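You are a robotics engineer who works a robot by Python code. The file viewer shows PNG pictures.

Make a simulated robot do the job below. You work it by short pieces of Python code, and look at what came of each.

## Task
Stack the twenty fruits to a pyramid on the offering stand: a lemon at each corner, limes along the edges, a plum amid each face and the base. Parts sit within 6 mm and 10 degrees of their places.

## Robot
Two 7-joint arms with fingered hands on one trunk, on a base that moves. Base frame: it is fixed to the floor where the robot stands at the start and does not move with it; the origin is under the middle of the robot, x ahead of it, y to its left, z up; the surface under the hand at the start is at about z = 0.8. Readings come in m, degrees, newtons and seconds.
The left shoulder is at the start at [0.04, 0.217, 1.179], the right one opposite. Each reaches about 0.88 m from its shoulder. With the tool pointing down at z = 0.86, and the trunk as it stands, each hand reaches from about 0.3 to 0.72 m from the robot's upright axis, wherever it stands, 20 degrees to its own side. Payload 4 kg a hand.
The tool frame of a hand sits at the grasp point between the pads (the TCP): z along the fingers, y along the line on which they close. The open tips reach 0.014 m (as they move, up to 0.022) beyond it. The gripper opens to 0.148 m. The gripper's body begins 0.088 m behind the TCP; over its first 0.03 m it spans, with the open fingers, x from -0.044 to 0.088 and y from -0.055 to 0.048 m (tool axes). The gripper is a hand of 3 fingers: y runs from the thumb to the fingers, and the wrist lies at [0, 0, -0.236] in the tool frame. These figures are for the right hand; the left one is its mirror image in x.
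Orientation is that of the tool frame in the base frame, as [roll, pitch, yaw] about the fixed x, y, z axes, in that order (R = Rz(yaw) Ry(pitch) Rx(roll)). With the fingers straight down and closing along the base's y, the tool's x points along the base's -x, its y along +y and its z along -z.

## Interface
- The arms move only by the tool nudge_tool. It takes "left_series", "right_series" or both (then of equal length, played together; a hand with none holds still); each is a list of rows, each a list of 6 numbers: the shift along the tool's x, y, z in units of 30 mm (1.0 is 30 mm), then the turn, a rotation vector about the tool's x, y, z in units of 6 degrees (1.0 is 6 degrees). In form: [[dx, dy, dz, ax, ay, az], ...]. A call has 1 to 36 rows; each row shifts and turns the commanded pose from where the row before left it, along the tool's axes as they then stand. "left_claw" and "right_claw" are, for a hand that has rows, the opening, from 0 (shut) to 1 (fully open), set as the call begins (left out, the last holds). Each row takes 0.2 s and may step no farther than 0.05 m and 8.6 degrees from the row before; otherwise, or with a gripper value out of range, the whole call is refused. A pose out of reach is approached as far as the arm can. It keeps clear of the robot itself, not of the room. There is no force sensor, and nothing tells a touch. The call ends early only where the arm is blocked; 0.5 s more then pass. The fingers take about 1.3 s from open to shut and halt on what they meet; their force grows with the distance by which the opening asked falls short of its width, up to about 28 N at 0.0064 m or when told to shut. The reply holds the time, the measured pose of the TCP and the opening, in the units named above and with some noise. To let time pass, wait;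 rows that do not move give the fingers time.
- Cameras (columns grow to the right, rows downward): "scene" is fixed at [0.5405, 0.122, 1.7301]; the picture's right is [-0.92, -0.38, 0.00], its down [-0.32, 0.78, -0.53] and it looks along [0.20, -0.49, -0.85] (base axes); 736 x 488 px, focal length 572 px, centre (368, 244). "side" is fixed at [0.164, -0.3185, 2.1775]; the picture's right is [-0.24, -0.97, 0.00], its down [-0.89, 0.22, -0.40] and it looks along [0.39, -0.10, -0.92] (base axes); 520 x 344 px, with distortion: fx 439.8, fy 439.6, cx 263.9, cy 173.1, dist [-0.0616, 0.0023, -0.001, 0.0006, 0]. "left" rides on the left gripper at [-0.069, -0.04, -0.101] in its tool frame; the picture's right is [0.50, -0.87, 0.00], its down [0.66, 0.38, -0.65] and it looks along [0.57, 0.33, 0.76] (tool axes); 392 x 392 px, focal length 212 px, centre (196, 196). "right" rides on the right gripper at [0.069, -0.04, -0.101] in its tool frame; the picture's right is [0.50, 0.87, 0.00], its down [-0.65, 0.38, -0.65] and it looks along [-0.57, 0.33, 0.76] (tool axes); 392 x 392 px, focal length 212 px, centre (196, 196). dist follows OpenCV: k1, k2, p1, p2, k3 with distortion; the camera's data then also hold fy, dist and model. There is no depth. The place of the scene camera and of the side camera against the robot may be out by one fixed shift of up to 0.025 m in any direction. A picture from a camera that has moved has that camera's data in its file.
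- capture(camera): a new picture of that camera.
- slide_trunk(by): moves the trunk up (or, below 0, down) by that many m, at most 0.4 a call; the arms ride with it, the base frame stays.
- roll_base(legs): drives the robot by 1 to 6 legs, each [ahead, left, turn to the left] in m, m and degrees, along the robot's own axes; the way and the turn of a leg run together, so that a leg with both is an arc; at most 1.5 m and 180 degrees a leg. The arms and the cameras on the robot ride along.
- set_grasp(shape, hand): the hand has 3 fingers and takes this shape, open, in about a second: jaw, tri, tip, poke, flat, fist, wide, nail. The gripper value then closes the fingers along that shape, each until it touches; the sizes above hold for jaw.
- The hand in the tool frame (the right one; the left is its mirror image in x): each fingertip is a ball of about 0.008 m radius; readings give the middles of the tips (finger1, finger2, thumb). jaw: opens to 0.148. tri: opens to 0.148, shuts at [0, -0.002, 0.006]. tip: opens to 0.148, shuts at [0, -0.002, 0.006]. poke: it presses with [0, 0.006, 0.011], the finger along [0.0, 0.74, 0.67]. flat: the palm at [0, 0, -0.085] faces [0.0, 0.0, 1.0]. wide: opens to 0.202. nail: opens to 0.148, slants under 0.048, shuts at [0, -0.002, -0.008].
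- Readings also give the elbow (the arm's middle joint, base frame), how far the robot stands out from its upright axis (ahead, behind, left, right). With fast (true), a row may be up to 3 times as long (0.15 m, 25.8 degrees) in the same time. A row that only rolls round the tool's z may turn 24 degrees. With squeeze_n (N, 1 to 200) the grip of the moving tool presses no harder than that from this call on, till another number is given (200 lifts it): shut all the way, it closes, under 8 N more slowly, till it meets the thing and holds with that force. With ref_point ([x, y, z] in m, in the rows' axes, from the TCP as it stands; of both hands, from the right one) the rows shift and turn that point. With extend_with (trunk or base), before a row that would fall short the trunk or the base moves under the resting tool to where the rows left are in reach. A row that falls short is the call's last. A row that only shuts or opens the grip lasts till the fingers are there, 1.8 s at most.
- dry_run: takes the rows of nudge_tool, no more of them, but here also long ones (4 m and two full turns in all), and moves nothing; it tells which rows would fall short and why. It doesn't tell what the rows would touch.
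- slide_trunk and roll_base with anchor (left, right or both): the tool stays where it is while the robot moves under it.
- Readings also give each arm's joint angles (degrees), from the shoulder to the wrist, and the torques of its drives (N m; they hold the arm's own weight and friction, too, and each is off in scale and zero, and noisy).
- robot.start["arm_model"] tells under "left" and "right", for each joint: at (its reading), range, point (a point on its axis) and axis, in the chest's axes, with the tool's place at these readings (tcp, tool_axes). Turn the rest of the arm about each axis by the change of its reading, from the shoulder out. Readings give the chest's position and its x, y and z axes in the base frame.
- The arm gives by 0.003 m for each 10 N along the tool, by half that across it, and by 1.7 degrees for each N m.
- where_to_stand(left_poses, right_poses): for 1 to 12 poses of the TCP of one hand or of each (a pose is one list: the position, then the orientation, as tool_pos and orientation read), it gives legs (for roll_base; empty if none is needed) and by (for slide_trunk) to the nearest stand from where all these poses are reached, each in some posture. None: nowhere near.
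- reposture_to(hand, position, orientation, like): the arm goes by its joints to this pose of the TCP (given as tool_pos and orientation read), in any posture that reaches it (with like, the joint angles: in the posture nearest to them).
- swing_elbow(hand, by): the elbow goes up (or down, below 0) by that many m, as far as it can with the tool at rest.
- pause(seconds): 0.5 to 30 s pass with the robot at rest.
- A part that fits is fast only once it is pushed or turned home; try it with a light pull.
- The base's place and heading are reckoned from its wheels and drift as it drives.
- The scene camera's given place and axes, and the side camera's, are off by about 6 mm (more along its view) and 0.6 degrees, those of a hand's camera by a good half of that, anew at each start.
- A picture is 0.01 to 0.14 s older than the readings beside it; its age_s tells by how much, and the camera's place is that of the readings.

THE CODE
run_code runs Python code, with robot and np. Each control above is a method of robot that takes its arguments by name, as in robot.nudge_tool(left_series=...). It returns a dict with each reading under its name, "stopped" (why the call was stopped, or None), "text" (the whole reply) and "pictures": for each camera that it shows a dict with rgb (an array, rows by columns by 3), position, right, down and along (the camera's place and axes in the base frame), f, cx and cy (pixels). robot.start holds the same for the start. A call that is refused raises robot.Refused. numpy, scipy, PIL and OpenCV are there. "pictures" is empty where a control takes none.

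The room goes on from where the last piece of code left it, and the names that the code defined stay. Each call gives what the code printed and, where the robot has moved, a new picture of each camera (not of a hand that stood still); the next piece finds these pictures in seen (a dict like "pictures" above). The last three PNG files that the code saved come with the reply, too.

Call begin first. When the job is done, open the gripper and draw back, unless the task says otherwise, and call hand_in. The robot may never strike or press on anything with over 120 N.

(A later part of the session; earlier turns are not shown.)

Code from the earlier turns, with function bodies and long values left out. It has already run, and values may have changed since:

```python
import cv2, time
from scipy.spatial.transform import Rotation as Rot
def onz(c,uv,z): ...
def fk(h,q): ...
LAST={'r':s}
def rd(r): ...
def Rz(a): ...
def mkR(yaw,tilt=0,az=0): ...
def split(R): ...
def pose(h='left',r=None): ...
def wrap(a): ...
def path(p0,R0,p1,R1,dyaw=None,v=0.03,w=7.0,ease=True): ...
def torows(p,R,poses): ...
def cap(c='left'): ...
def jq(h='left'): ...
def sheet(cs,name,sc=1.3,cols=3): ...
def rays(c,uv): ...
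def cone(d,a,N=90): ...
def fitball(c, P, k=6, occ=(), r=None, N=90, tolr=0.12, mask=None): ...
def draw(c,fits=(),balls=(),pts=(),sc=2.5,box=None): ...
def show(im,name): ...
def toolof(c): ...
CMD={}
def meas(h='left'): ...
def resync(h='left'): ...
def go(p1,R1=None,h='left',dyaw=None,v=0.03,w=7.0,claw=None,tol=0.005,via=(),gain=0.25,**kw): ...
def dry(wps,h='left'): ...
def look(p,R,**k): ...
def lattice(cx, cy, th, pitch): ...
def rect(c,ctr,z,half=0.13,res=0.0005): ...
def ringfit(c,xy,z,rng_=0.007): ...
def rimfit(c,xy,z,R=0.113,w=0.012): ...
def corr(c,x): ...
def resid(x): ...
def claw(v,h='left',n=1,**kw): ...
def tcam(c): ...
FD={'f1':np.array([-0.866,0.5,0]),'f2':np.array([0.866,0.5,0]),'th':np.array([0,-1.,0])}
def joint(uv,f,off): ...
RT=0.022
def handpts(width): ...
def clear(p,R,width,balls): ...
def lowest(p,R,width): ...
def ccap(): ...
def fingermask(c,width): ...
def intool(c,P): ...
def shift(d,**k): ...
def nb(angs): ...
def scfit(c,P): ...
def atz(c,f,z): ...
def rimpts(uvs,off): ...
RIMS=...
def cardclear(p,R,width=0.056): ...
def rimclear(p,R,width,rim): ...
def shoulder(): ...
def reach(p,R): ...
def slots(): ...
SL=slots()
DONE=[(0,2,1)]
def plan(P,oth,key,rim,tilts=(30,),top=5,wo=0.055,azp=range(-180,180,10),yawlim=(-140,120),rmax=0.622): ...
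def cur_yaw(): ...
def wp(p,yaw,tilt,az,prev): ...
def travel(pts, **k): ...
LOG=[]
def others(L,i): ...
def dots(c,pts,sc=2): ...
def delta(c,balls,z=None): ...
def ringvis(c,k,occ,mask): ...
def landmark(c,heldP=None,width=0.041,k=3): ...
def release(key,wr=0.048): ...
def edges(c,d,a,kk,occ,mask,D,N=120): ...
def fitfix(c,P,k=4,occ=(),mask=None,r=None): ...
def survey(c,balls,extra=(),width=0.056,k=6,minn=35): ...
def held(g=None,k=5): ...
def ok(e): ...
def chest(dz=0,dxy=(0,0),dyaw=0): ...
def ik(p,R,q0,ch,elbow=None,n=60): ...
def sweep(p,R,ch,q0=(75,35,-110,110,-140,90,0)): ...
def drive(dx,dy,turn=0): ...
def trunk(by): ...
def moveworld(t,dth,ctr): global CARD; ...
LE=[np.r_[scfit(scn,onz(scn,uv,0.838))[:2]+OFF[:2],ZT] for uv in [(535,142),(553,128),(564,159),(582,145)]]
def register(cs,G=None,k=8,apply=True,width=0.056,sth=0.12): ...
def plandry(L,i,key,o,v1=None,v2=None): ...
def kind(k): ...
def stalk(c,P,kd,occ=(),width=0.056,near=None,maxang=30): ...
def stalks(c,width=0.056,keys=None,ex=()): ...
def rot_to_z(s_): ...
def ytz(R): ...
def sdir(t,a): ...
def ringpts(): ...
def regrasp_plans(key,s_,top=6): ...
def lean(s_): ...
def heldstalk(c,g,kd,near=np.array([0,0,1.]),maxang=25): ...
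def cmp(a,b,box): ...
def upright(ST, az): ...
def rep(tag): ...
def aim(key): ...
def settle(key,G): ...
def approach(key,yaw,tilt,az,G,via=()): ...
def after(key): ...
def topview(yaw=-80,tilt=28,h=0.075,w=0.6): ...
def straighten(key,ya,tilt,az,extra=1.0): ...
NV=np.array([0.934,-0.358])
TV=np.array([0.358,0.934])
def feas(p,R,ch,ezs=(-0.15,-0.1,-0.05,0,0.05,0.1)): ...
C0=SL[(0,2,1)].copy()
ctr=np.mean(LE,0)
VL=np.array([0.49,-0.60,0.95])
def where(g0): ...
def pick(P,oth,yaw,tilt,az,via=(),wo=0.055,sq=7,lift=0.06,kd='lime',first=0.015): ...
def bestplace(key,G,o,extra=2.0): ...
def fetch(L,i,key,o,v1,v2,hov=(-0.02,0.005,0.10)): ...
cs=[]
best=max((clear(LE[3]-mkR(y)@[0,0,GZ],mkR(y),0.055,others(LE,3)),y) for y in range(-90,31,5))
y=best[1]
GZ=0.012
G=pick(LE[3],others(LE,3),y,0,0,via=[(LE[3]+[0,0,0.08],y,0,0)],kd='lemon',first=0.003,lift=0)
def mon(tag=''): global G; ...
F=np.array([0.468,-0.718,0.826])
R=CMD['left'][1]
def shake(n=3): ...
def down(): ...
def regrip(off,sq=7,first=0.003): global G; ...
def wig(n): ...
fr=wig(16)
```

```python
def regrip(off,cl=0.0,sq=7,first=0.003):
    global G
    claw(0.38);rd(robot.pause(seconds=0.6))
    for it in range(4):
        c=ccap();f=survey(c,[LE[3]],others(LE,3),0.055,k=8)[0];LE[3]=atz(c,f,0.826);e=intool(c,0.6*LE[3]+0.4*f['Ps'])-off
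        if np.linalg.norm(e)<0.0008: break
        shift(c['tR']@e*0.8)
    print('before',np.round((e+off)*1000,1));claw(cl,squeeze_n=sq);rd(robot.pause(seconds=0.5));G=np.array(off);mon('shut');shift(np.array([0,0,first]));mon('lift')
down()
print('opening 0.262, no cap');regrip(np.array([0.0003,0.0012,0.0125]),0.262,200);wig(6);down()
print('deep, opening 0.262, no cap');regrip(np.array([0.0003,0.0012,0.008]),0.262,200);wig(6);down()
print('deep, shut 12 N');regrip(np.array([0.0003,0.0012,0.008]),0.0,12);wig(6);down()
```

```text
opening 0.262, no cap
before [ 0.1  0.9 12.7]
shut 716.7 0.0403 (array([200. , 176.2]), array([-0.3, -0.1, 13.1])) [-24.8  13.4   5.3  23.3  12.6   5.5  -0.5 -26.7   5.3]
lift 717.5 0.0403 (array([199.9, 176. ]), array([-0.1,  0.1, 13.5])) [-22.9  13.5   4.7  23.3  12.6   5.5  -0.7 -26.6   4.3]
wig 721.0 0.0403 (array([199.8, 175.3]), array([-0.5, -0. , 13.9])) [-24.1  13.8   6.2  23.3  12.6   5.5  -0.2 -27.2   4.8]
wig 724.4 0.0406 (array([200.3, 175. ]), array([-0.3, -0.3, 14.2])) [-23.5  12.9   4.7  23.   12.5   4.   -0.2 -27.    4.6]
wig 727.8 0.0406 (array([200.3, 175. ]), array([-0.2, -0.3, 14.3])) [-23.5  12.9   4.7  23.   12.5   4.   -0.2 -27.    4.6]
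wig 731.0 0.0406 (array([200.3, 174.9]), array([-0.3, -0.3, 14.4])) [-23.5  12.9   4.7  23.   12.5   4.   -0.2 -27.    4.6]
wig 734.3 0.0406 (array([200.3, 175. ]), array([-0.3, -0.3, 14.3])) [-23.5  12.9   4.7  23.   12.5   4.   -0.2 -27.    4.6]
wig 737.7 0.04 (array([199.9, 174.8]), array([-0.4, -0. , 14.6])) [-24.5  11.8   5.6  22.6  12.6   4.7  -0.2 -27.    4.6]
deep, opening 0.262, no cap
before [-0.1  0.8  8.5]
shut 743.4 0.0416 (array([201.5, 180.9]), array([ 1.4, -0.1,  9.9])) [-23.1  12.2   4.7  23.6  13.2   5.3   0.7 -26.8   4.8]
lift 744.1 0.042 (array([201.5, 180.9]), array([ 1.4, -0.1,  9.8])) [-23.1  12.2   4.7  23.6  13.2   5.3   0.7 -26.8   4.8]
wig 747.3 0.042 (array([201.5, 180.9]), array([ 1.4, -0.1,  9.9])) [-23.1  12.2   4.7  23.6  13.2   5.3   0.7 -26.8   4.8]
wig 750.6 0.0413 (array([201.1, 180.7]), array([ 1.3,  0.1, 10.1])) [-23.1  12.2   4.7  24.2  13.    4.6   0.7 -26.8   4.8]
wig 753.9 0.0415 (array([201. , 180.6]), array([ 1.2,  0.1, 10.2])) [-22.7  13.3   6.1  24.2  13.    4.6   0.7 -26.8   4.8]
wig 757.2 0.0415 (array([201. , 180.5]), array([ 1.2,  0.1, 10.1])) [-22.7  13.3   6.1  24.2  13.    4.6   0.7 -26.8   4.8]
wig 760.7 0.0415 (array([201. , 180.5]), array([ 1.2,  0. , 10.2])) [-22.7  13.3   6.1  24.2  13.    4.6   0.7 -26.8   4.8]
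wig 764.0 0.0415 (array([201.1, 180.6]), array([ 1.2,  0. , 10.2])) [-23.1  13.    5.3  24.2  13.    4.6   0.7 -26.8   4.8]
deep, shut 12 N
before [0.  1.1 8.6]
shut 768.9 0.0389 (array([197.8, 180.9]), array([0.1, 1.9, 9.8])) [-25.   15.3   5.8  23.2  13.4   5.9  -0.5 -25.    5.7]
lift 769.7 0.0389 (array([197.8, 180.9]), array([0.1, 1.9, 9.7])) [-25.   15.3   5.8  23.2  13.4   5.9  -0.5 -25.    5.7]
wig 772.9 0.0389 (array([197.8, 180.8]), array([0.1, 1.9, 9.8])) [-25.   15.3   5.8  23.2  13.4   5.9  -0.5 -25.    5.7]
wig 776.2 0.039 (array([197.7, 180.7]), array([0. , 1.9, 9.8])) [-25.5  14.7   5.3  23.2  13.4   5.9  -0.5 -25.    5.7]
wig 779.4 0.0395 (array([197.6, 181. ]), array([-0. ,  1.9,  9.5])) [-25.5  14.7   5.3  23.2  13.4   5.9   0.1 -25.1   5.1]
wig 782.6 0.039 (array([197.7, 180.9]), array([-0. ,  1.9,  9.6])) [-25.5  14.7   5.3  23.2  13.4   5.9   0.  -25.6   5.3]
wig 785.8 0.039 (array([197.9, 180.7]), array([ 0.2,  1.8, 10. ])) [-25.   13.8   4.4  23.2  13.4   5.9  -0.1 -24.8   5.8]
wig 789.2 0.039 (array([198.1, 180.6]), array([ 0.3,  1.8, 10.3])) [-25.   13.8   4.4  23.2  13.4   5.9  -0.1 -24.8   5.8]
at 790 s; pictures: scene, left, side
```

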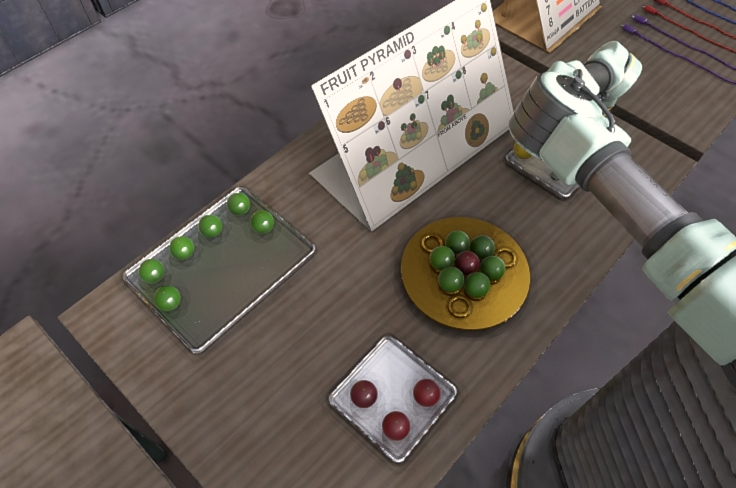

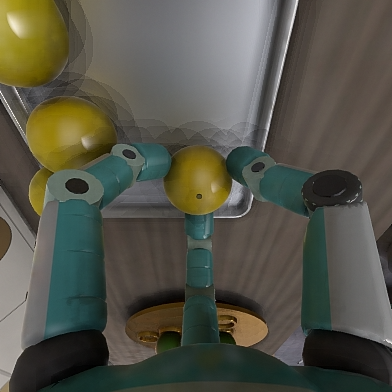

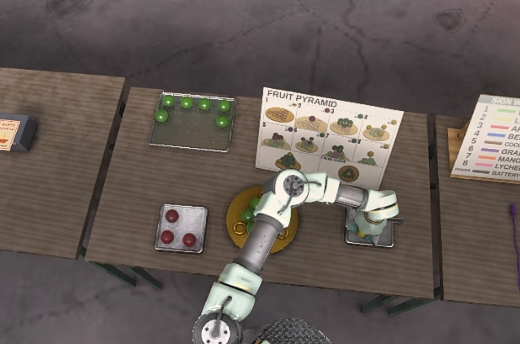

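```python
claw(0.38);rd(robot.pause(seconds=0.6));go(CMD['left'][0]+[0,0,0.07],v=0.012)
GZ=0.0075;GRIP=dict(v=0.268,squeeze_n=200)
for tilt in (33,36,39):
    R=mkR(90,tilt,0);print(tilt,[round(clear(-R@[0,0,0.0085],R,w,nb([-30,30]))*1000,1) for w in (0.042,0.049)],round(lowest(-R@[0,0,GZ],R,0.053)*1000,1))
def lookL(L,kd,p,views,z):
    cs=[]
    for yaw,tilt,az in views:
        travel([(p,yaw,tilt,az)],claw=0.7);rd(robot.pause(seconds=0.5));c=ccap();cs.append(c);c['fs']=survey(c,L,(),0.103,k=8)
    S={}
    for i in range(len(L)):
        ob=[(c,c['fs'][i]) for c in cs if c['fs'][i]]
        if not ob: continue
        L[i]=np.r_[np.mean([atz(c,f,z)[:2] for c,f in ob],0),z]
        rs=[stalk(c,f['P'],kd,others(L,i),0.103) for c,f in ob];rs=[r for r in rs if r]
        print(i,L[i],[(lean(r[0]),round(float(r[1]),3)) for r in rs]);S[i]=max(rs,key=lambda r:r[1])[0]
    sheet([draw(c,c['fs'],sc=2) for c in cs],'a.png',1,len(cs));return S
SLE=lookL(LE,'lemon',ctr+[-0.005,0.015,0.085],[(-80,20,-55),(20,20,-55)],0.826)
```

```text
33 [np.float64(2.1), np.float64(2.0)] -16.8
36 [np.float64(3.3), np.float64(3.3)] -17.6
39 [np.float64(4.5), np.float64(4.7)] -18.5
0 [ 0.5278 -0.7676  0.826 ] [((31.0, 91), 0.066)]
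1 [ 0.5141 -0.8214  0.826 ] [((2.7, -70), 0.086), ((3.3, -23), 0.105)]
2 [ 0.5057 -0.7803  0.826 ] [((60.2, -69), 0.042)]
3 [ 0.4672 -0.7226  0.826 ] [((13.9, -122), 0.106), ((13.2, -120), 0.126)]
at 801 s; pictures: scene, left, side, a.png
```

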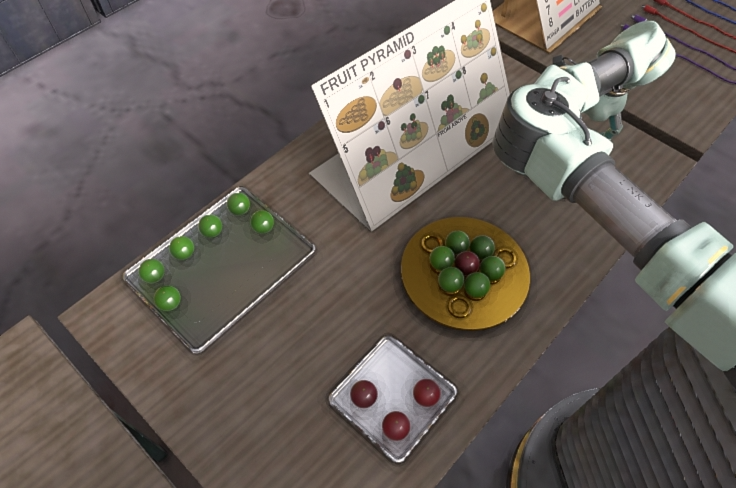

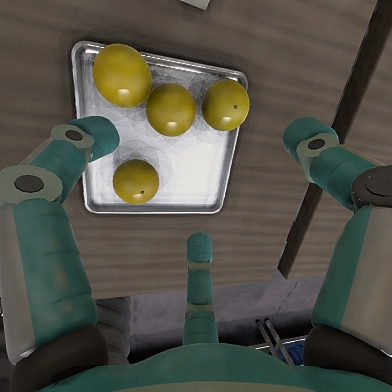

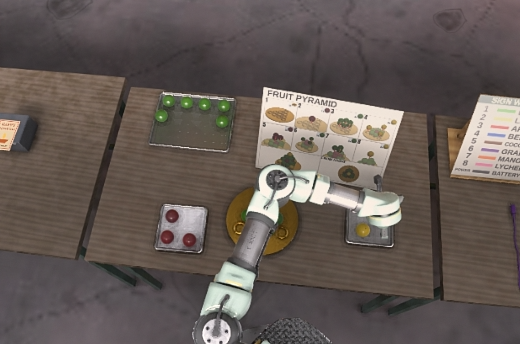

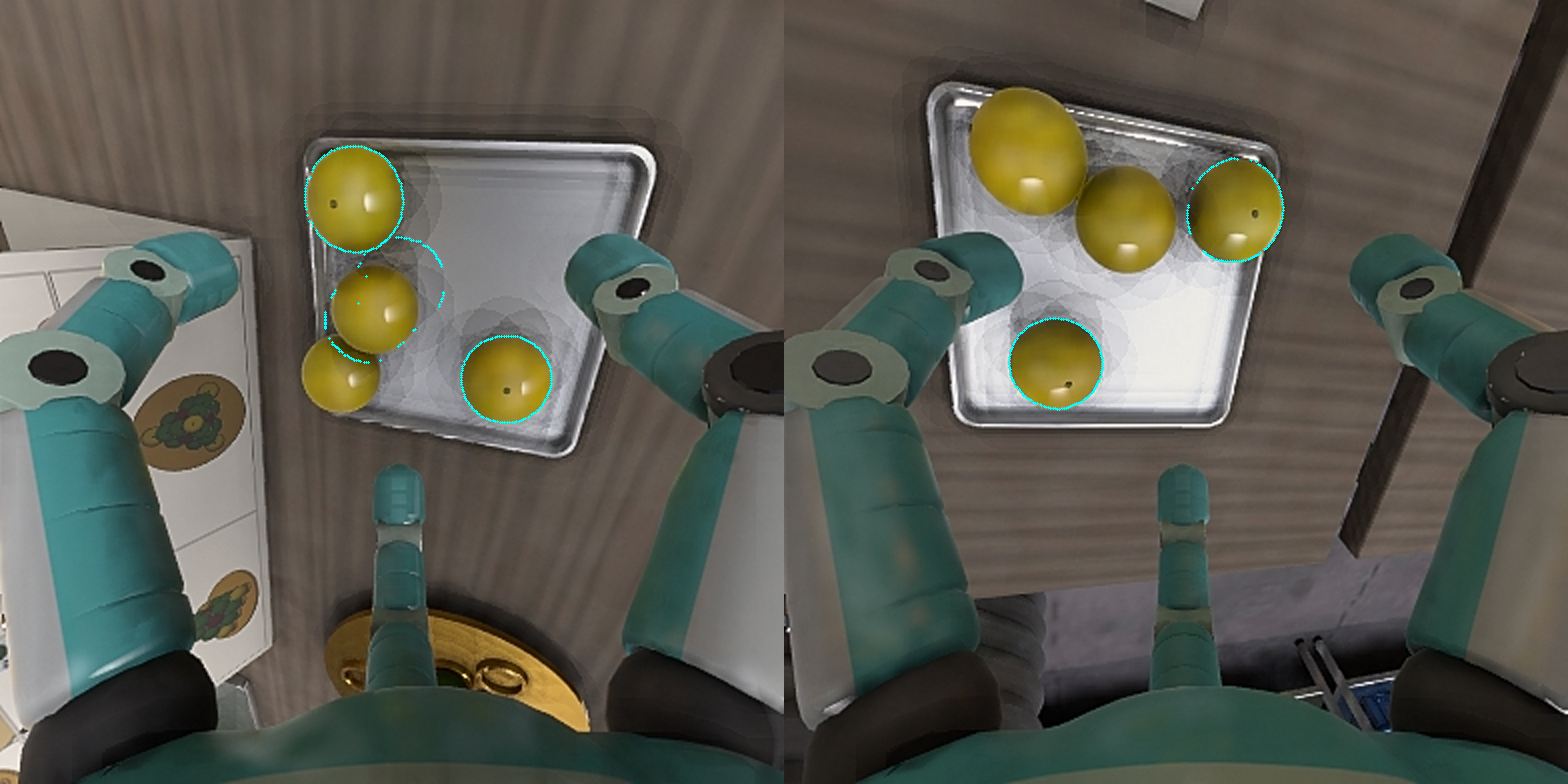

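```python
c=ccap();LE[0]=onz(c,(122,76),0.826);LE[2]=onz(c,(171,110),0.826)
for it in range(2):
    fs=survey(c,LE,(),0.103,k=6);LE[:]=[atz(c,f,0.826) for f in fs]
print(np.array(LE))
def pickok(P,R,oth,rim,wo=0.053):
    p=P-R@[0,0,GZ]
    return min(clear(p,R,wo,oth),rimclear(p,R,wo,rim)+0.002,lowest(p,R,wo)-(P[2]-RT)+0.001)
def placecands(key,tilts,yawlim=(-140,125),cmin=0.003,cardmin=0.022):
    T=SL[key];nbs=[SL[k] for k in DONE if np.linalg.norm(SL[k]-T)<0.12];g=np.array([0,0,GZ+0.001]);B=[];rp=ringpts() if key[0]==0 else None
    for tilt in tilts:
        for az in (range(-180,180,5) if tilt else [0]):
            R=mkR(0,tilt,az);p=T-R@g
            if not 0.30<reach(p+[0,0,0.05],R) or reach(p,R)>0.625: continue
            for yaw in range(yawlim[0],yawlim[1]+1,5):
                R=mkR(yaw,tilt,az);cl=clear(p,R,0.049,nbs)
                if cl<cmin: continue
                cl=min(cl,clear(p,R,0.042,nbs),1 if rp is None else rimclear(p,R,0.049,rp)+0.001)
                if cl>=cmin: B.append([min(cl,0.010),yaw,tilt,az])
    B.sort(key=lambda b:-b[0]+b[2]*1e-4);out=[]
    for b in B:
        R=mkR(*b[1:]);cc=cardclear(T-R@g,R)
        if cc>cardmin: out.append(b+[cc])
        if len(out)>=60: break
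    return out
def plan2(L,i,s_,key,rim,tilts,v1,v2,top=3,B=None,maxdry=25,yawlim=(-140,125),hov=(-0.02,0.005,0.10),**kw):
    P=L[i];oth=others(L,i);Q=rot_to_z(s_);B=B or placecands(key,tilts,**kw);res=[];g=np.array([0,0,GZ])
    for cb,yb,tb,ab,cc in B:
        Rb=mkR(yb,max(tb-1.5,0),ab);A=[]
        for ph in range(0,360,10):
            Ra=Q.T@Rz(ph)@Rb;ya,ta,aa=ytz(Ra);p=P-Ra@g
            if not(yawlim[0]<=ya<=yawlim[1]) or not 0.30<reach(p+[0,0,0.07],Ra) or reach(p,Ra)>0.622: continue
            ca=pickok(P,Ra,oth,rim)
            if ca>0.0025: A.append((min(ca,0.006),ya,ta,aa,p,Ra))
        for a in sorted(A,key=lambda a:-a[0])[:3]:
            if cardclear(a[4],a[5])>0.025: res.append((cb+0.5*a[0]-tb*1e-4-(abs(a[1])+abs(yb))*2e-6,dict(ya=round(a[1],1),ta=round(a[2],1),aa=round(a[3],1),ca=round(float(a[0])*1000,1),yb=yb,tilt=tb,ab=ab,cb=round(float(cb)*1000,1),card=round(float(cc),3))))
    res.sort(key=lambda r:-r[0]);out=[];bad=[]
    n=0
    for _,o in res:
        if any(abs(o['yb']-b['yb'])<20 and abs(wrap(o['ab']-b['ab']))<6 and abs(o['ya']-b['ya'])<25 for b in bad): continue
        t=dry2(L,i,key,o,v1,v2,hov);n+=1
        if t.startswith('every'): out.append(o)
        else: bad.append(o);last=t
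        if len(out)>=top or n>=maxdry: break
    print(len(B),'place',len(res),'combos',len(bad),'failed',last[:150] if bad else '')
    for o in out: print('  ',o)
    return out
def vias(v,y0,y1): return [(p,y0+(y1-y0)*(j+1)/(len(v)+1),t,a) for j,(p,t,a) in enumerate(v)]
def dry2(L,i,key,o,v1,v2,hov):
    y=cur_yaw();W=[];g=np.array([0,0,GZ]);a=(o['ya'],o['ta'],o['aa']);b=(o['yb'],o['tilt'],o['ab']);Ra=mkR(*a);Rb=mkR(*b)
    for p,yaw,tilt,az in vias(v1,y,a[0])+[(L[i]+hov,)+a,(L[i]-Ra@g,)+a,(L[i]-Ra@g+[0,0,0.075],)+a]+vias(v2,a[0],b[0])+[(SL[key]-Rb@g+[0,0,0.06],)+b,(SL[key]-Rb@g,)+b,(SL[key]-Rb@(g+[0,0,0.02])+[0,0,0.045],)+b]:
        W.append(wp(p,yaw,tilt,az,y));y=yaw
    return dry(W).split('\n')[0]
t0=time.time()
V2=[(VL,8,-50)]
op=plan2(LE,3,sdir(13.5,-121),(0,3,3),RIMS['lemon'],(36,39),[],V2);print(time.time()-t0)
for b in placecands((0,0,0),(33,36,39,42),cmin=0.0025,cardmin=0.015)[:12]: print(np.round(b,4))
```

```text
[[ 0.5534 -0.7415  0.826 ]
 [ 0.5139 -0.8209  0.826 ]
 [ 0.5215 -0.7716  0.826 ]
 [ 0.4675 -0.7227  0.826 ]]
41 place 88 combos 0 failed 
   {'ya': 89.9, 'ta': 24.0, 'aa': -119.5, 'ca': 6.0, 'yb': -110, 'tilt': 39, 'ab': 40, 'cb': 4.5, 'card': 0.184}
   {'ya': -24.7, 'ta': 24.0, 'aa': -127.0, 'ca': 6.0, 'yb': 125, 'tilt': 39, 'ab': 25, 'cb': 4.1, 'card': 0.189}
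   {'ya': 95.3, 'ta': 24.0, 'aa': -127.0, 'ca': 6.0, 'yb': -115, 'tilt': 39, 'ab': 25, 'cb': 4.1, 'card': 0.189}
8.225532293319702
[   0.0042 -100.       42.     -170.        0.0217]
[   0.0034  -95.       42.     -170.        0.0217]
[   0.0034 -100.       42.     -165.        0.0338]
[   0.0026 -105.       36.     -180.        0.0228]
[   0.0029 -100.       39.     -175.        0.0197]
[   0.0025 -105.       36.      175.        0.0182]
[   0.0031  -95.       42.     -165.        0.0338]
[   0.0026 -100.       39.     -170.        0.0296]
[   0.0026 -105.       39.     -175.        0.0197]
[   0.0028  -90.       42.     -170.        0.0217]
[   0.0027  -70.       42.     -170.        0.0217]
[   0.0027   50.       42.     -170.        0.0217]
at 801 s; pictures: scene, side
```

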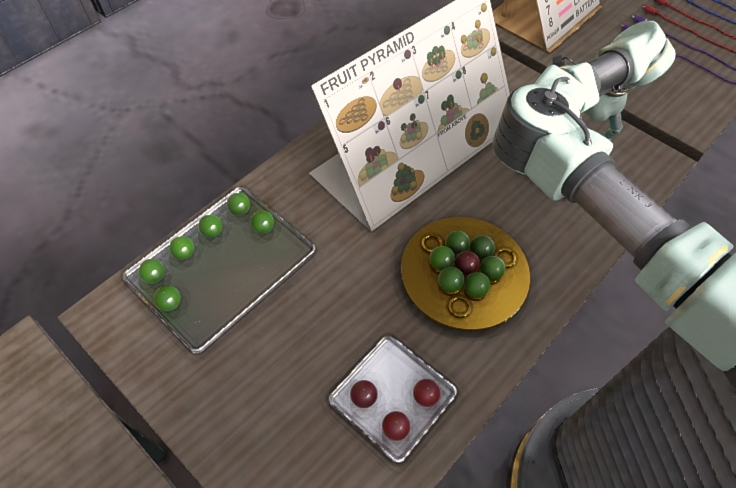

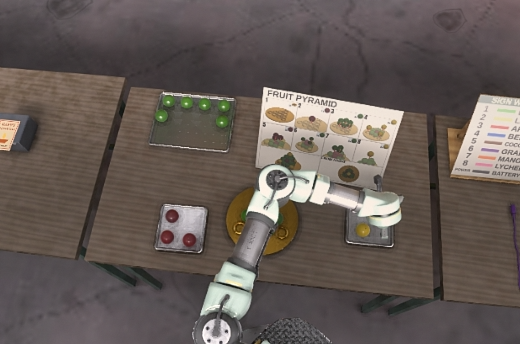

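```python
def held(g=None,k=5):
    c=ccap();r=LAST['r'];m=fingermask(c,0.041)
    tips=np.array(r['left_fingertips']);rr=np.array([tips[j]@FD[n] for j,n in enumerate(('f1','f2','th'))])
    ctr_=(2/3)*sum((rr[j]-rr.mean())*FD[n] for j,n in enumerate(('f1','f2','th')))
    g=np.array([0,0,GZ+0.001]) if g is None else g
    for it in range(2):
        f=fitfix(c,c['tp']+c['tR']@g,k=k if it==0 else 2,mask=m)
        if f is None or f['n']<25: return c,None,None
        o_=intool(c,c['position']);d=c['tR'].T@f['d']
        Ds=np.linalg.norm(f['Ps']-c['position']);Da=((0.4*ctr_[:2]-o_[:2])@d[:2])/(d[:2]@d[:2])
        g=o_+d*(0.5*Ds+0.5*Da);f['D']=np.round(np.array([Ds,Da])*1000,1)
    return c,f,g
def where(g0):
    c,f,g=held(g0,k=4);w=LAST['r']['left_gripper_width']
    if g is None or w<0.038 or np.linalg.norm(g-g0)>0.003 or g[2]>0.0135:
        show(draw(c,[f]),'a.png');raise RuntimeError('held fruit doubtful %s %s'%(g,w))
    P=c['tp']+c['tR']@g;dl,fs,n=landmark(c,P)
    return c,f,g,P+dl,dl,fs,n
def pick(P,oth,yaw,tilt,az,via=(),wo=0.053,lift=0.06,kd='lime',first=0.012,s_=None):
    R=mkR(yaw,tilt,az);g=np.array([0,0,GZ]);up=np.array([0,0,1.])*0.3-R[:,2]*0.7;z=P[2]
    cl=min(clear(P-R@g+up*h_,R,wo,oth) for h_ in (0,0.005,0.01,0.02,0.03))
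    if cl<0.002: raise RuntimeError('tight pick %s'%cl)
    travel(list(via)+[(P-R@g+up*0.05,yaw,tilt,az)],claw=(wo+0.001)/0.148)
    t=dry([(P-R@g,R)])
    if not t.startswith('every row'): raise RuntimeError(t)
    c=ccap();f=survey(c,[P],oth,wo,k=8)[0]
    if f is None: show(draw(c,balls=[P]),'a.png');raise RuntimeError('ball not found')
    P1=atz(c,f,z);print('hover',np.round((P1-P)*1000,1),f['n'])
    if np.linalg.norm(P1-P)>0.006: show(draw(c,[f],balls=[P]),'a.png');raise RuntimeError('ball moved')
    go(P1-R@g+up*0.014,R,v=0.012)
    c2=ccap();f2=survey(c2,[P1],oth,wo,k=5)[0]
    if f2: P1=0.5*P1+0.5*atz(c2,f2,z)
    go(P1-R@g,R,v=0.006)
    for it in range(5):
        c3=ccap();f3=survey(c3,[P1],oth,wo,k=5)[0]
        Pm=0.6*atz(c3,f3,z)+0.4*f3['Ps'] if f3 else P1;e=intool(c3,Pm)-g
        if np.linalg.norm(e[:2])<0.001 and -0.001<e[2]<0.0007 or it==4: break
        shift(R@e*0.8)
    print('before close',np.round(e*1000,1),it)
    r=claw(GRIP['v'],squeeze_n=GRIP['squeeze_n']);rd(robot.pause(seconds=0.5))
    go(CMD['left'][0]+np.array([0,0,first]),v=0.006)
    c4,f4,g4=held(g+[0,0,0.001]);w=LAST['r']['left_gripper_width']
    LOG[:]=[draw(c3,[f3],sc=2),draw(c4,[f4],sc=2)];sheet(LOG,'a.png',1,2)
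    if g4 is None: raise RuntimeError('not held')
    s_=np.array([0,0,1.]) if s_ is None else s_
    st=heldstalk(c4,g4,kd,near=s_,maxang=12)
    print('held',np.round(g4*1000,1),w,f4['D'],'stalk',st and lean(c4['tR']@st[0]))
    LAST['st']=st[0] if st else c4['tR'].T@s_;LAST['G']=g4
    if not 0.039<w<0.046 or g4[2]>GZ+0.003: raise RuntimeError('grip too far out')
    if lift:
        go(CMD['left'][0]+[0,0,lift],v=0.015);c5,f5,g5=held(g4)
        if g5 is None or np.linalg.norm(g5-g4)>0.002: raise RuntimeError('grip changed %s'%g5)
        g4=(g4+g5)/2
    return g4
def release(key,wr=0.049):
    T=SL[key];p,R=CMD['left']
    r=claw((wr+0.001)/0.148);r=rd(robot.pause(seconds=0.7));w=r['left_gripper_width']
    c=ccap();dl,fs,n=landmark(c,T,wr);f=survey(c,[T],[SL[k] for k in DONE],wr,k=6)[0]
    print('released',w,None if f is None else np.round((atz(c,f,T[2]-dl[2])+dl-T)*1000,1),None if f is None else np.round((f['Ps']+dl-T)*1000,1))
    LOG.append(draw(c,[f]+fs,sc=2));sheet(LOG,'a.png',1,2)
    if f is None or np.linalg.norm(atz(c,f,T[2]-dl[2])+dl-T)>0.004: raise RuntimeError('not seated?')
    e=intool(c,0.5*atz(c,f,T[2]-dl[2])+0.5*f['Ps']);side=R@np.r_[e[:2],0]
    b=-R[:,2];go(p+b*0.02+side*0.7,v=0.005)
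    DONE.append(key)
    go(p+b*0.035+[0,0,0.035],v=0.015,claw=0.38)
    c=ccap();dl,fs,n=landmark(c,None,0.055,k=5)
    print('after',{k:np.round((atz(c,f,SL[k][2]-dl[2])+dl-SL[k])[:2]*1000,1).tolist() for k,f in zip(DONE,fs) if f})
    LOG.append(draw(c,fs,sc=2));sheet(LOG,'a.png',0.7,3)
def bestplace(key,G,o,extra=1.5):
    nbs=[SL[k] for k in DONE];T=SL[key];res=[];st=LAST['st'];Rn=mkR(o['yb'],o['tilt'],o['ab'])
    for daz in range(-6,7,3):
        for mix in (0,0.5,1):
            Ru=Rz(daz)@rot_to_z(Rn@st)@Rn;y,t,a=ytz(Ru)
            Ru=mkR(y,t+extra*(t>8),a);R=Rot.from_rotvec(mix*Rot.from_matrix(Rz(daz)@Rn@Ru.T).as_rotvec()).as_matrix()@Ru
            ln=lean(R@st)[0];cl=min(0.006,*[clear(T-R@G,R,w,nbs) for w in (0.042,0.049)])
            res.append((cl-abs(daz)*3e-5-max(0,ln-2)*4e-4,)+ytz(R)+(ln,))
    return max(res)[1:]
def fetch(L,i,key,o,v1,v2,s_=None,hov=(-0.02,0.005,0.10)):
    a=(o['ya'],o['ta'],o['aa'])
    G=pick(L[i],others(L,i),*a,via=vias(v1,cur_yaw(),a[0])+[(L[i]+hov,)+a],kd=kind(key),s_=s_);L[i]=None
    PICKLOG=LOG[-1].copy();y,t,az,ln=bestplace(key,G,o);print('place with',round(y,1),round(t,1),round(az,1),'lean',ln)
    e=approach(key,y,t,az,G,via=vias(v2,a[0],y))
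    sheet([PICKLOG,LOG[0]],'b.png',0.7,2)
    return G,e
o=op[0]
G,e=fetch(LE,3,(0,3,3),o,[],V2,sdir(13.5,-121));print(jq())
if ok(e): release((0,3,3))
```

```text
hover [-0.9  0.1  0. ] 90
before close [1.3 0.9 1.3] 4
held [-0.   0.1  7.5] 0.0416 [134.3 135.4] stalk None
place with -110.1 38.8 40.4 lean 1.5
clearance 3.6 card 0.184
high [-0.2 -0.4  7.3] [133.3 135.6] lm [ 0.  -0.1 -0.1] 1
near [ 1.6 -0.2  1.3] lm [0. 0. 0.] 0
 at [-0.3  0.2  2.6] lm [0. 0. 0.] 0 g [ 0.2 -0.2  7.2] stalk None
 at [-0.5 -0.1 -1. ] lm [0. 0. 0.] 0 g [-0.1 -0.1  7.6] stalk None
 at [-0.7  0.1 -0.9] lm [0. 0. 0.] 0 g [ 0.1 -0.2  7.4] stalk None
[101.1, 30.8, -136.6, 117.7, -132.4, 106.7, -90.6]
released 0.05 [-1.7 -1.7  0. ] [-0.9 -0.9 -0.3]
after {(0, 3, 2): [-0.1, 0.3], (0, 2, 2): [0.7, 0.1], (0, 3, 3): [-0.1, -0.1]}
at 833 s; pictures: scene, left, side, b.png, a.png
```

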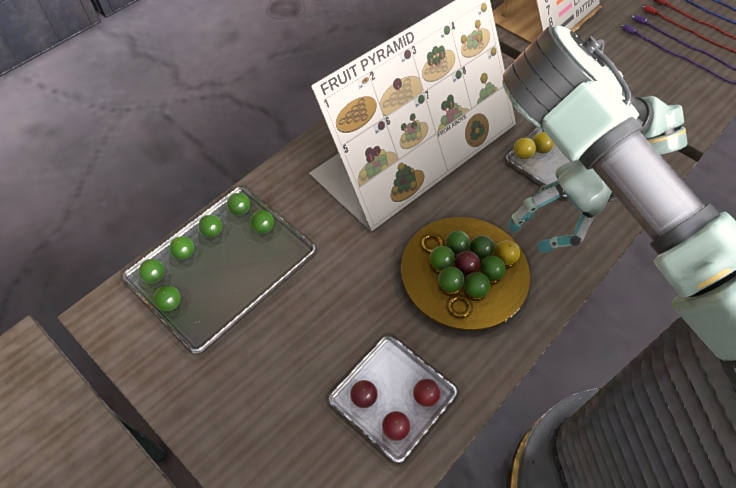

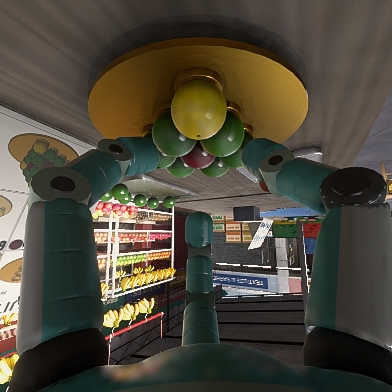

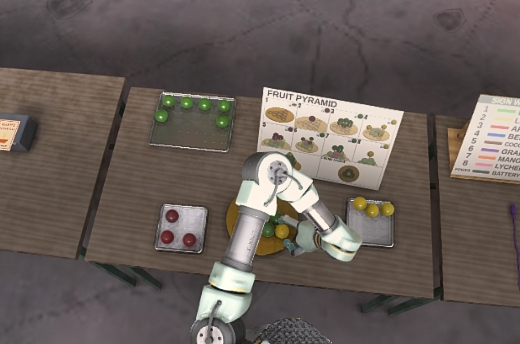

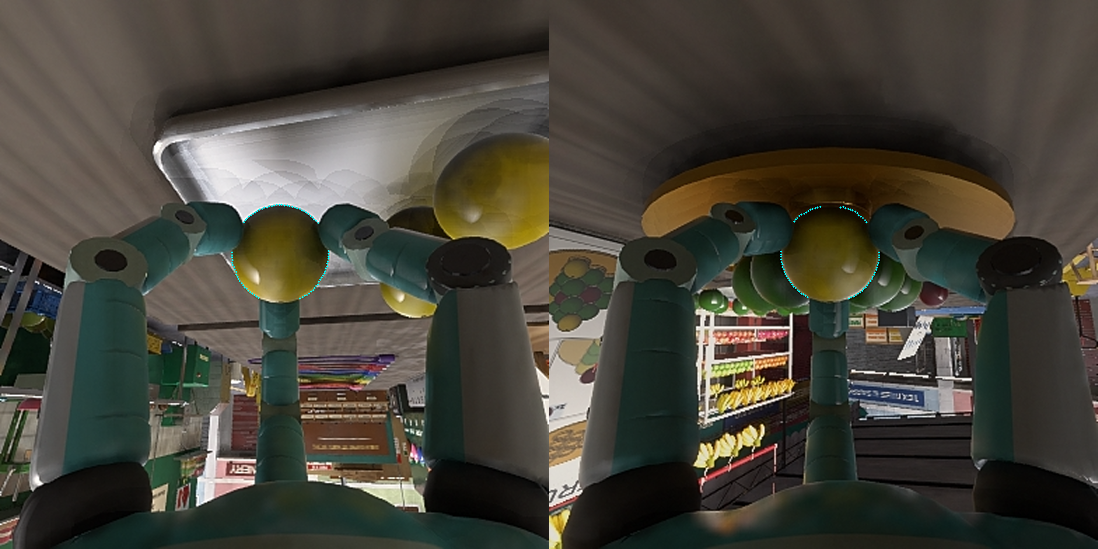

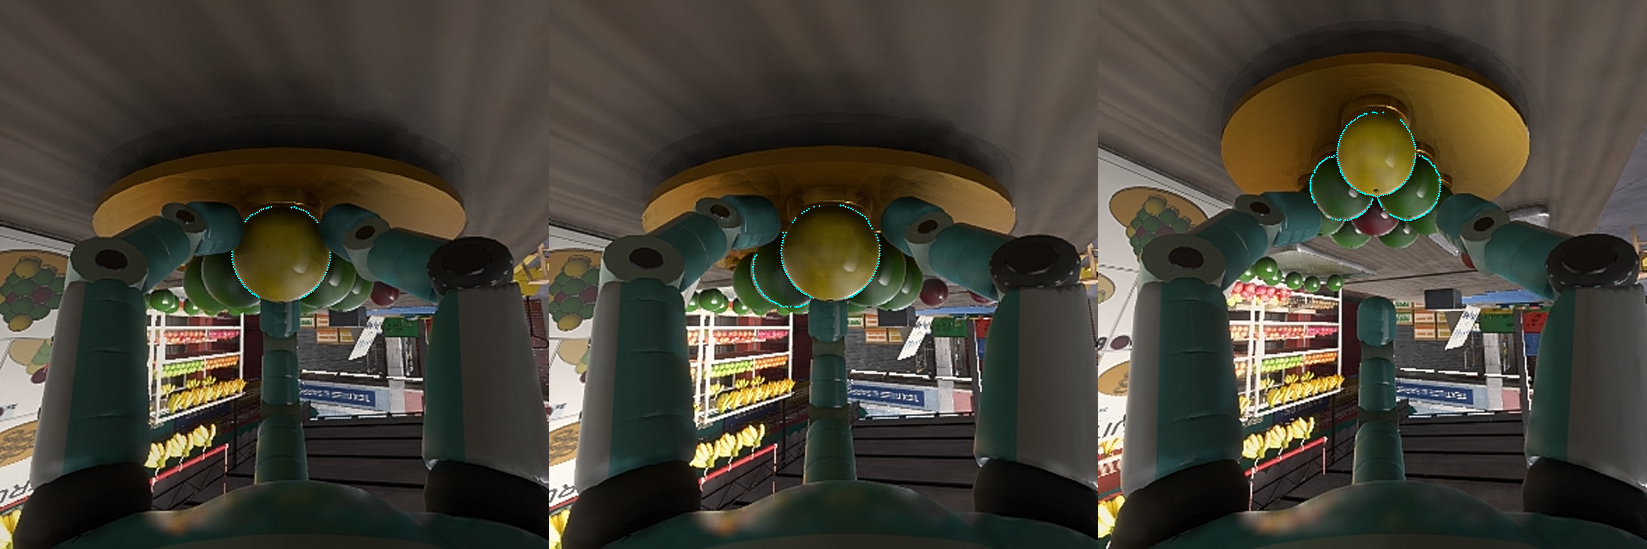

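```python
def camok(b): return (mkR(*b[1:4])@[-0.072,-0.039,-0.108])[2]>0.075
B=[b for b in placecands((0,3,0),(36,39),cardmin=0.022) if camok(b)]
V1=[(VL,8,-50)]
op=plan2(LE,1,sdir(3,-45),(0,3,0),RIMS['lemon'],None,V1,[(VL,8,-50),(np.r_[C0[:2],0.96],10,-110)],B=B)
print(max((round(pickok(LE[1],mkR(y,t,a),others(LE,1),RIMS['lemon']),4),y,t,a) for y in range(-130,121,10) for t in (0,15,25) for a in range(-120,31,15)))
```

```text
26 place 0 combos 0 failed 
(np.float64(0.008), 110, 15, -15)
at 833 s; pictures: none, as the robot has not moved
```

```python
def put(F,G,yaw,tilt,az,oth,kd,via=(),wo=0.051):
    R=mkR(yaw,tilt,az);z=F[2]
    travel(list(via)+[(F-R@G+[0,0,0.07],yaw,tilt,az),(F-R@G+[0,0,0.02],yaw,tilt,az)],v=0.02)
    c,f,g=held(G)
    if g is None: raise RuntimeError('lost')
    G=(G+g)/2;go(F-R@G+[0,0,0.002],R,v=0.008)
    for it in range(5):
        c,f,g=held(G);e=(c['tp']+c['tR']@(G+g)/2-F)[2]+0.0004
        if abs(e)<0.0005 or it==4: break
        shift(np.array([0,0,-e*0.85]))
    P=c['tp']+c['tR']@g;P[2]=z
    claw((wo+0.001)/0.148);rd(robot.pause(seconds=0.7));c2=ccap();f2=survey(c2,[P],oth,wo,k=7)[0]
    P2=atz(c2,f2,z);print('put',round(e*1000,1),'moved',np.round((P2-P)*1000,1))
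    p,R=CMD['left'];e=intool(c2,0.5*P2+0.5*f2['Ps']);side=R@np.r_[e[:2],0]
    go(p-R[:,2]*0.022+side*0.7,v=0.005);go(CMD['left'][0]+[0,0,0.05],v=0.015,claw=0.38)
    c3=ccap();f3=survey(c3,[P2],oth,0.055,k=8)[0]
    if f3: P2=0.5*P2+0.5*atz(c3,f3,z)
    LOG[:]=[LOG[-1],draw(c2,[f2],sc=2),draw(c3,[f3],sc=2)];sheet(LOG,'a.png',0.7,3)
    return P2
def grasps(P,oth,rim,tilts,cmin=0.003,rmax=0.615,yawlim=(-125,115)):
    out=[];g=np.array([0,0,GZ])
    for t in tilts:
        for az in (range(-180,180,15) if t else [0]):
            R=mkR(0,t,az);p=P-R@g
            if reach(p,R)>rmax or reach(p+[0,0,0.07],R)<0.30: continue
            for y in range(yawlim[0],yawlim[1]+1,10):
                R=mkR(y,t,az)
                if (R@[-0.072,-0.039,-0.108])[2]<0.06: continue
                cl=pickok(P,R,oth,rim)
                if cl>cmin: out.append((cl,y,t,az))
    return [o for o in out if cardclear(P-mkR(*o[1:])@g,mkR(*o[1:]))>0.025]
def planturn(L,i,s_,Fs,rim,tilts=(0,12,24,34),top=1,hov=(0,0,0.09)):
    oth=others(L,i);A=grasps(L[i],oth,rim,tilts);res=[];g=np.array([0,0,GZ])
    SA=np.array([mkR(*a[1:]).T@s_ for a in A])
    for F in Fs:
        B=grasps(F,oth,rim,tilts)
        if not B or not A: continue
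        ZB=np.array([mkR(*b[1:])[2] for b in B]);ln=np.degrees(np.arccos(np.clip(SA@ZB.T,-1,1)))
        cost=np.maximum(ln,5)-1500*np.minimum([a[0] for a in A],0.006)[:,None]-1000*np.minimum([b[0] for b in B],0.006)[None]+0.1*np.array([a[2] for a in A])[:,None]+0.1*np.array([b[2] for b in B])[None]+0.01*abs(np.array([a[1] for a in A])[:,None]-np.array([b[1] for b in B])[None])
        for k in np.argsort(cost.ravel())[:150]:
            ia,ib=divmod(k,len(B));res.append((cost[ia,ib],ln[ia,ib],A[ia],B[ib],F))
    res.sort(key=lambda r:r[0]);n=0;bad=[]
    for _,ln,a,b,F in res:
        if a in bad or b in bad: continue
        y=cur_yaw();W=[];Ra=mkR(*a[1:]);Rb=mkR(*b[1:])
        for p,yaw,t,az in [(L[i]+hov,)+a[1:],(L[i]-Ra@g,)+a[1:],(L[i]-Ra@g+[0,0,0.07],)+a[1:],(F-Rb@g+[0,0,0.07],)+b[1:],(F-Rb@g,)+b[1:],(F-Rb@(g+[0,0,0.022])+[0,0,0.05],)+b[1:]]:
            W.append(wp(p,yaw,t,az,y));y=yaw
        if not dry(W[:3]).startswith('every'): bad.append(a)
        elif not dry(W).startswith('every'): bad.append(b)
        else: print('turn',len(A),'lean left',round(ln,1),np.round(a,4),np.round(b,4),F,'failed',len(bad));return a[1:],b[1:],F
        if len(bad)>40: break
    raise RuntimeError('no plan %d'%len(A))
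def turn(L,i,s_,pl,kd,hov=(0,0,0.09)):
    a,b,F=pl;oth=others(L,i)
    G=pick(L[i],oth,*a,via=[(L[i]+hov,)+a],kd=kd,s_=s_,lift=0.05)
    L[i]=put(F,G,*b,oth,kd);s2=mkR(*b)@LAST['st'];print('now',L[i],lean(s2));return s2
TC=np.array([0.489,-0.759,0.826])
def tp_(dn,dt): return TC+np.r_[NV*dn+TV*dt,0]
travel([(VL,-60,8,-50),(ctr+[0,0,0.11],-30,10,-50)])
for dn in (-0.02,-0.028,-0.035):
    F=tp_(dn,-0.005);LL=list(LE);LL[1]=F
    print(dn);op=plan2(LL,1,sdir(0,0),(0,3,0),RIMS['lemon'],None,[],[(VL,8,-50),(np.r_[C0[:2],0.96],10,-110)],B=B,top=1)
```

```text
-0.02
code52:4: RuntimeWarning: invalid value encountered in divide
  ax=np.cross(s_,[0,0,1.]);n=np.linalg.norm(ax);return Rot.from_rotvec(ax/n*np.arctan2(n,s_[2])).as_matrix()
26 place 0 combos 0 failed 
-0.028
26 place 0 combos 0 failed 
-0.035
26 place 0 combos 0 failed
at 837 s; pictures: scene, left, side
```

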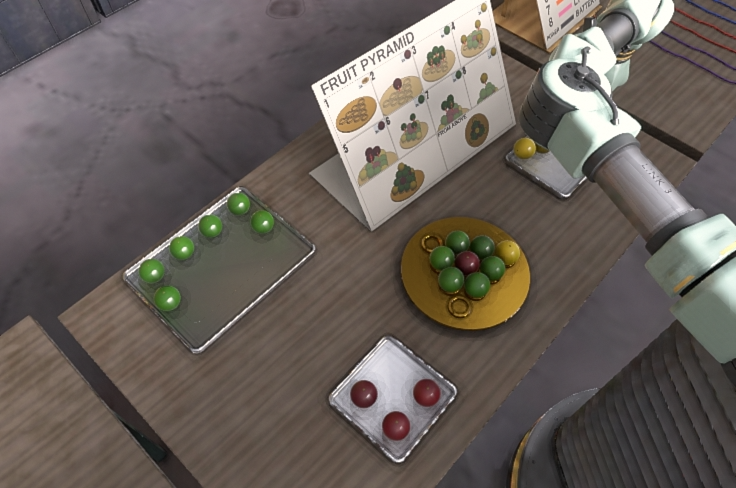

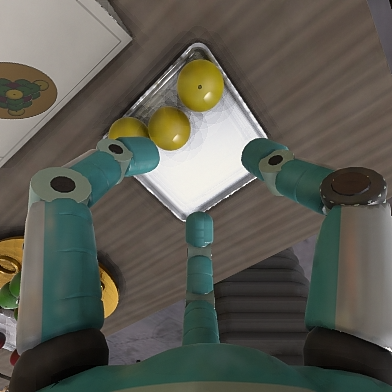

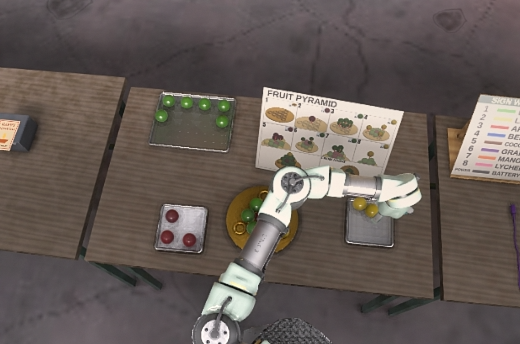

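```python
def rot_to_z(s_):
    ax=np.cross(s_,[0,0,1.]);n=np.linalg.norm(ax)
    return np.eye(3) if n<1e-9 else Rot.from_rotvec(ax/n*np.arctan2(n,s_[2])).as_matrix()
V2NL=[(VL,8,-50),(np.r_[C0[:2],0.96],10,-110)]
for dn,dt in ((-0.015,-0.015),(-0.025,-0.005),(-0.03,0)):
    F=tp_(dn,dt);LL=list(LE);LL[1]=F
    print(dn,dt);op=plan2(LL,1,sdir(0,0),(0,3,0),RIMS['lemon'],None,[],V2NL,B=B,top=1)
```

```text
-0.015 -0.015
26 place 48 combos 0 failed 
   {'ya': 20.0, 'ta': 37.5, 'aa': -70.0, 'ca': 5.0, 'yb': 10, 'tilt': 39, 'ab': -80, 'cb': 4.4, 'card': 0.208}
-0.025 -0.005
26 place 48 combos 0 failed 
   {'ya': 50.0, 'ta': 37.5, 'aa': -40.0, 'ca': 5.0, 'yb': 10, 'tilt': 39, 'ab': -80, 'cb': 4.4, 'card': 0.208}
-0.03 0
26 place 48 combos 0 failed 
   {'ya': 60.0, 'ta': 37.5, 'aa': -30.0, 'ca': 5.0, 'yb': 10, 'tilt': 39, 'ab': -80, 'cb': 4.4, 'card': 0.208}
at 837 s; pictures: scene, side
```

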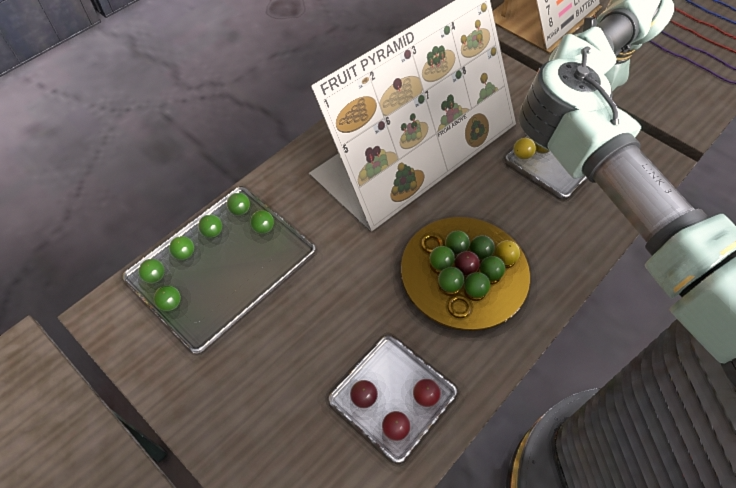

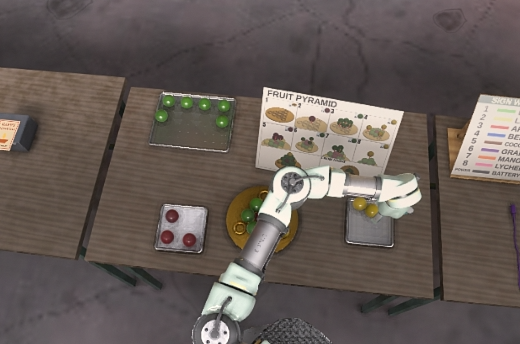

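```python
F=tp_(-0.025,-0.005)
pl=planturn(LE,1,sdir(3,-45),[F],RIMS['lemon'],tilts=(0,12))
s1=turn(LE,1,sdir(3,-45),pl,'lemon')
def stalkof(L,i,kd,near,maxang=20):
    c=ccap();w=LAST['r']['left_gripper_width'];f=survey(c,[L[i]],others(L,i),w,k=6)[0]
    r=stalk(c,f['P'],kd,others(L,i),w,near,maxang) if f else None
    print('stalk',r and (lean(r[0]),round(float(r[1]),3)));return r[0] if r and r[1]>0.02 else near
s1=stalkof(LE,1,'lemon',s1)
op=plan2(LE,1,s1,(0,3,0),RIMS['lemon'],None,[],V2NL,B=B,top=2)
```

```text
turn 35 lean left 3.0 [  0.0087  -5.      12.     -45.    ] [  0.0083  -5.      12.     -45.    ] [ 0.4639 -0.7547  0.826 ] failed 0
hover [-0.1 -0.4  0. ] 88
before close [ 0.9 -0.2  0.2] 0
held [0.8 0.1 7.5] 0.0409 [135.6 134.9] stalk (4.8, -54)
put 0.9 moved [-1.3 -0.4  0. ]
now [ 0.463  -0.7556  0.826 ] (5.0, -53)
stalk ((4.4, -33), 0.105)
26 place 72 combos 0 failed 
   {'ya': 59.9, 'ta': 33.1, 'aa': -29.6, 'ca': 6.0, 'yb': 10, 'tilt': 39, 'ab': -80, 'cb': 4.4, 'card': 0.208}
   {'ya': 50.2, 'ta': 33.1, 'aa': -40.7, 'ca': 5.9, 'yb': 10, 'tilt': 39, 'ab': -80, 'cb': 4.4, 'card': 0.208}
at 860 s; pictures: scene, left, side, a.png
```

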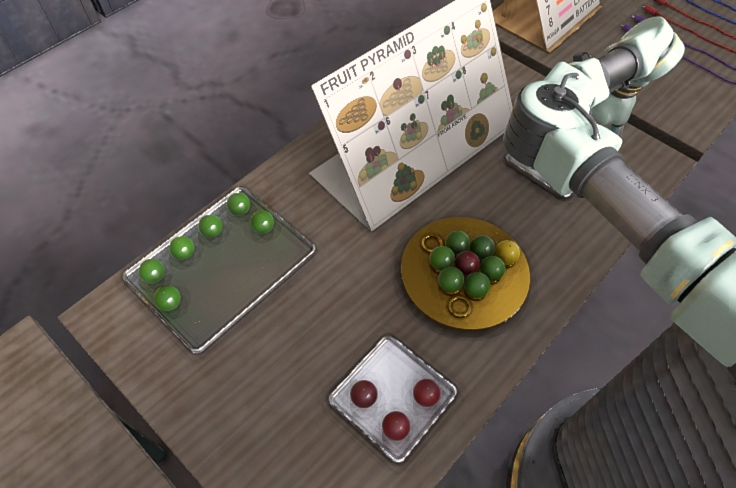

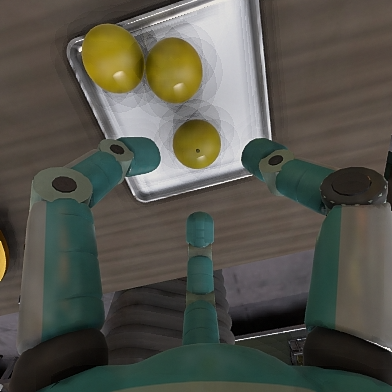

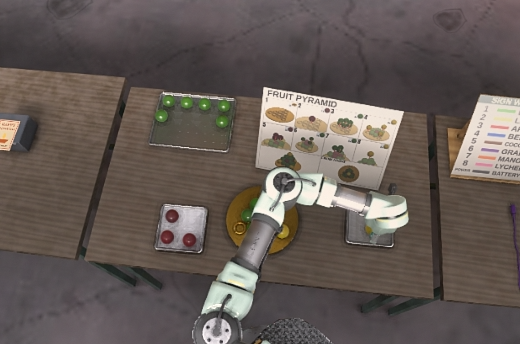

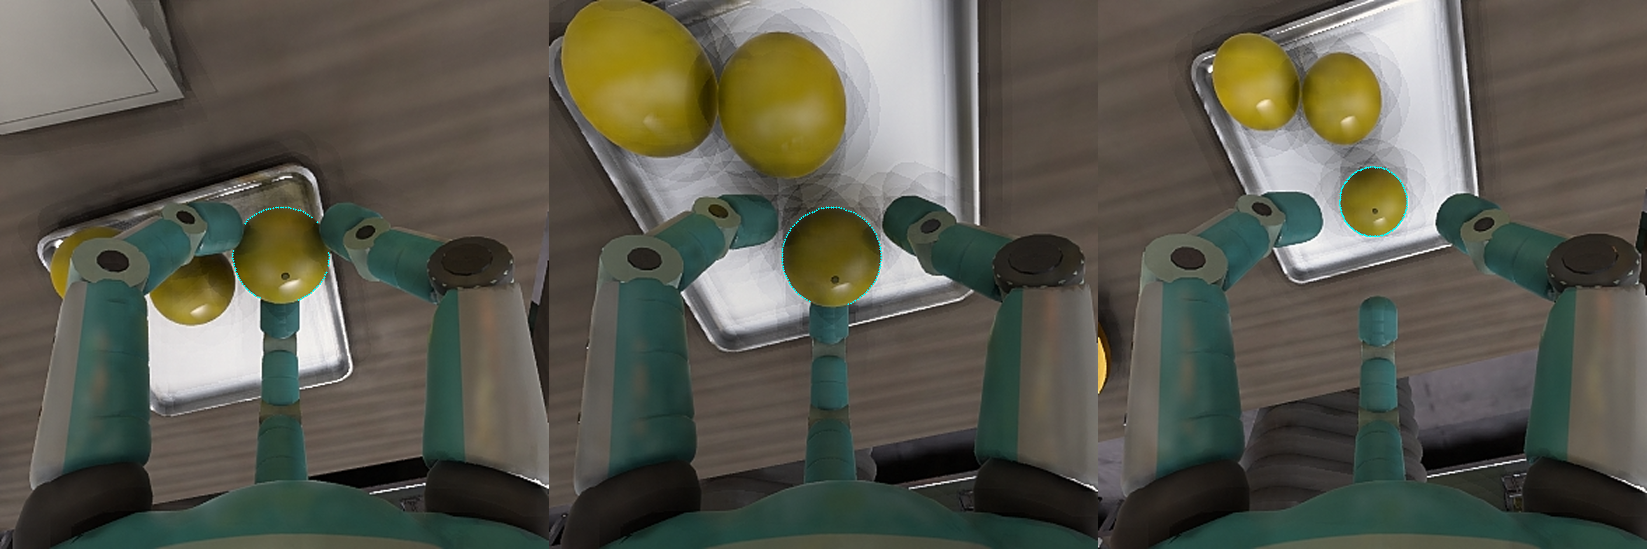

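```python
o=op[0]
G,e=fetch(LE,1,(0,3,0),o,[],V2NL,s1);print(jq(),LAST['r']['left_elbow'])
if ok(e): release((0,3,0))
```

```text
hover [1.1 1.6 0. ] 90
before close [ 0.8 -0.   0.6] 1
held [-0.1 -0.6  9.5] 0.0419 [135.6 136.7] stalk (8.1, -6)
place with 11.8 42.4 -73.0 lean 1.5
clearance 6.0 card 0.21
high [-0.5 -0.7  9.1] [134.5 136.8] lm [-0.7 -0.7  0.7] 5
near [1.  0.5 1.5] lm [-0.3  0.  -0.1] 5
 at [-0.7  0.7  1.4] lm [-0.1  0.2 -0.3] 5 g [-0.5 -0.6  9. ] stalk (1.2, 137)
 at [ 0.3 -0.3  0.6] lm [-0.9 -0.1  0.2] 5 g [-0.6 -0.7  9. ] stalk (1.8, 137)
 at [-0.4 -0.6  0.6] lm [ 0.4 -0.4  0.5] 5 g [-0.6 -0.8  8.9] stalk (1.1, 125)
 at [-0.7 -0.5  0.3] lm [ 0.3 -0.4  0.5] 5 g [-0.6 -0.6  9. ] stalk (1.1, 136)
[118.8, 127.4, -138.0, 132.1, -129.3, 49.0, -21.9] [0.4014, 0.0611, 1.0669]
released 0.049 [-0.3 -0.3  0. ] [0.3 0.4 1.4]
after {(0, 2, 1): [-0.1, 0.2], (0, 1, 1): [0.2, -0.0], (0, 1, 0): [-0.0, -0.2], (0, 3, 1): [-0.4, 0.1], (0, 2, 0): [0.1, 0.1], (0, 2, 2): [0.6, 1.0], (0, 3, 0): [-0.3, 0.1]}
at 890 s; pictures: scene, left, side, b.png, a.png
```

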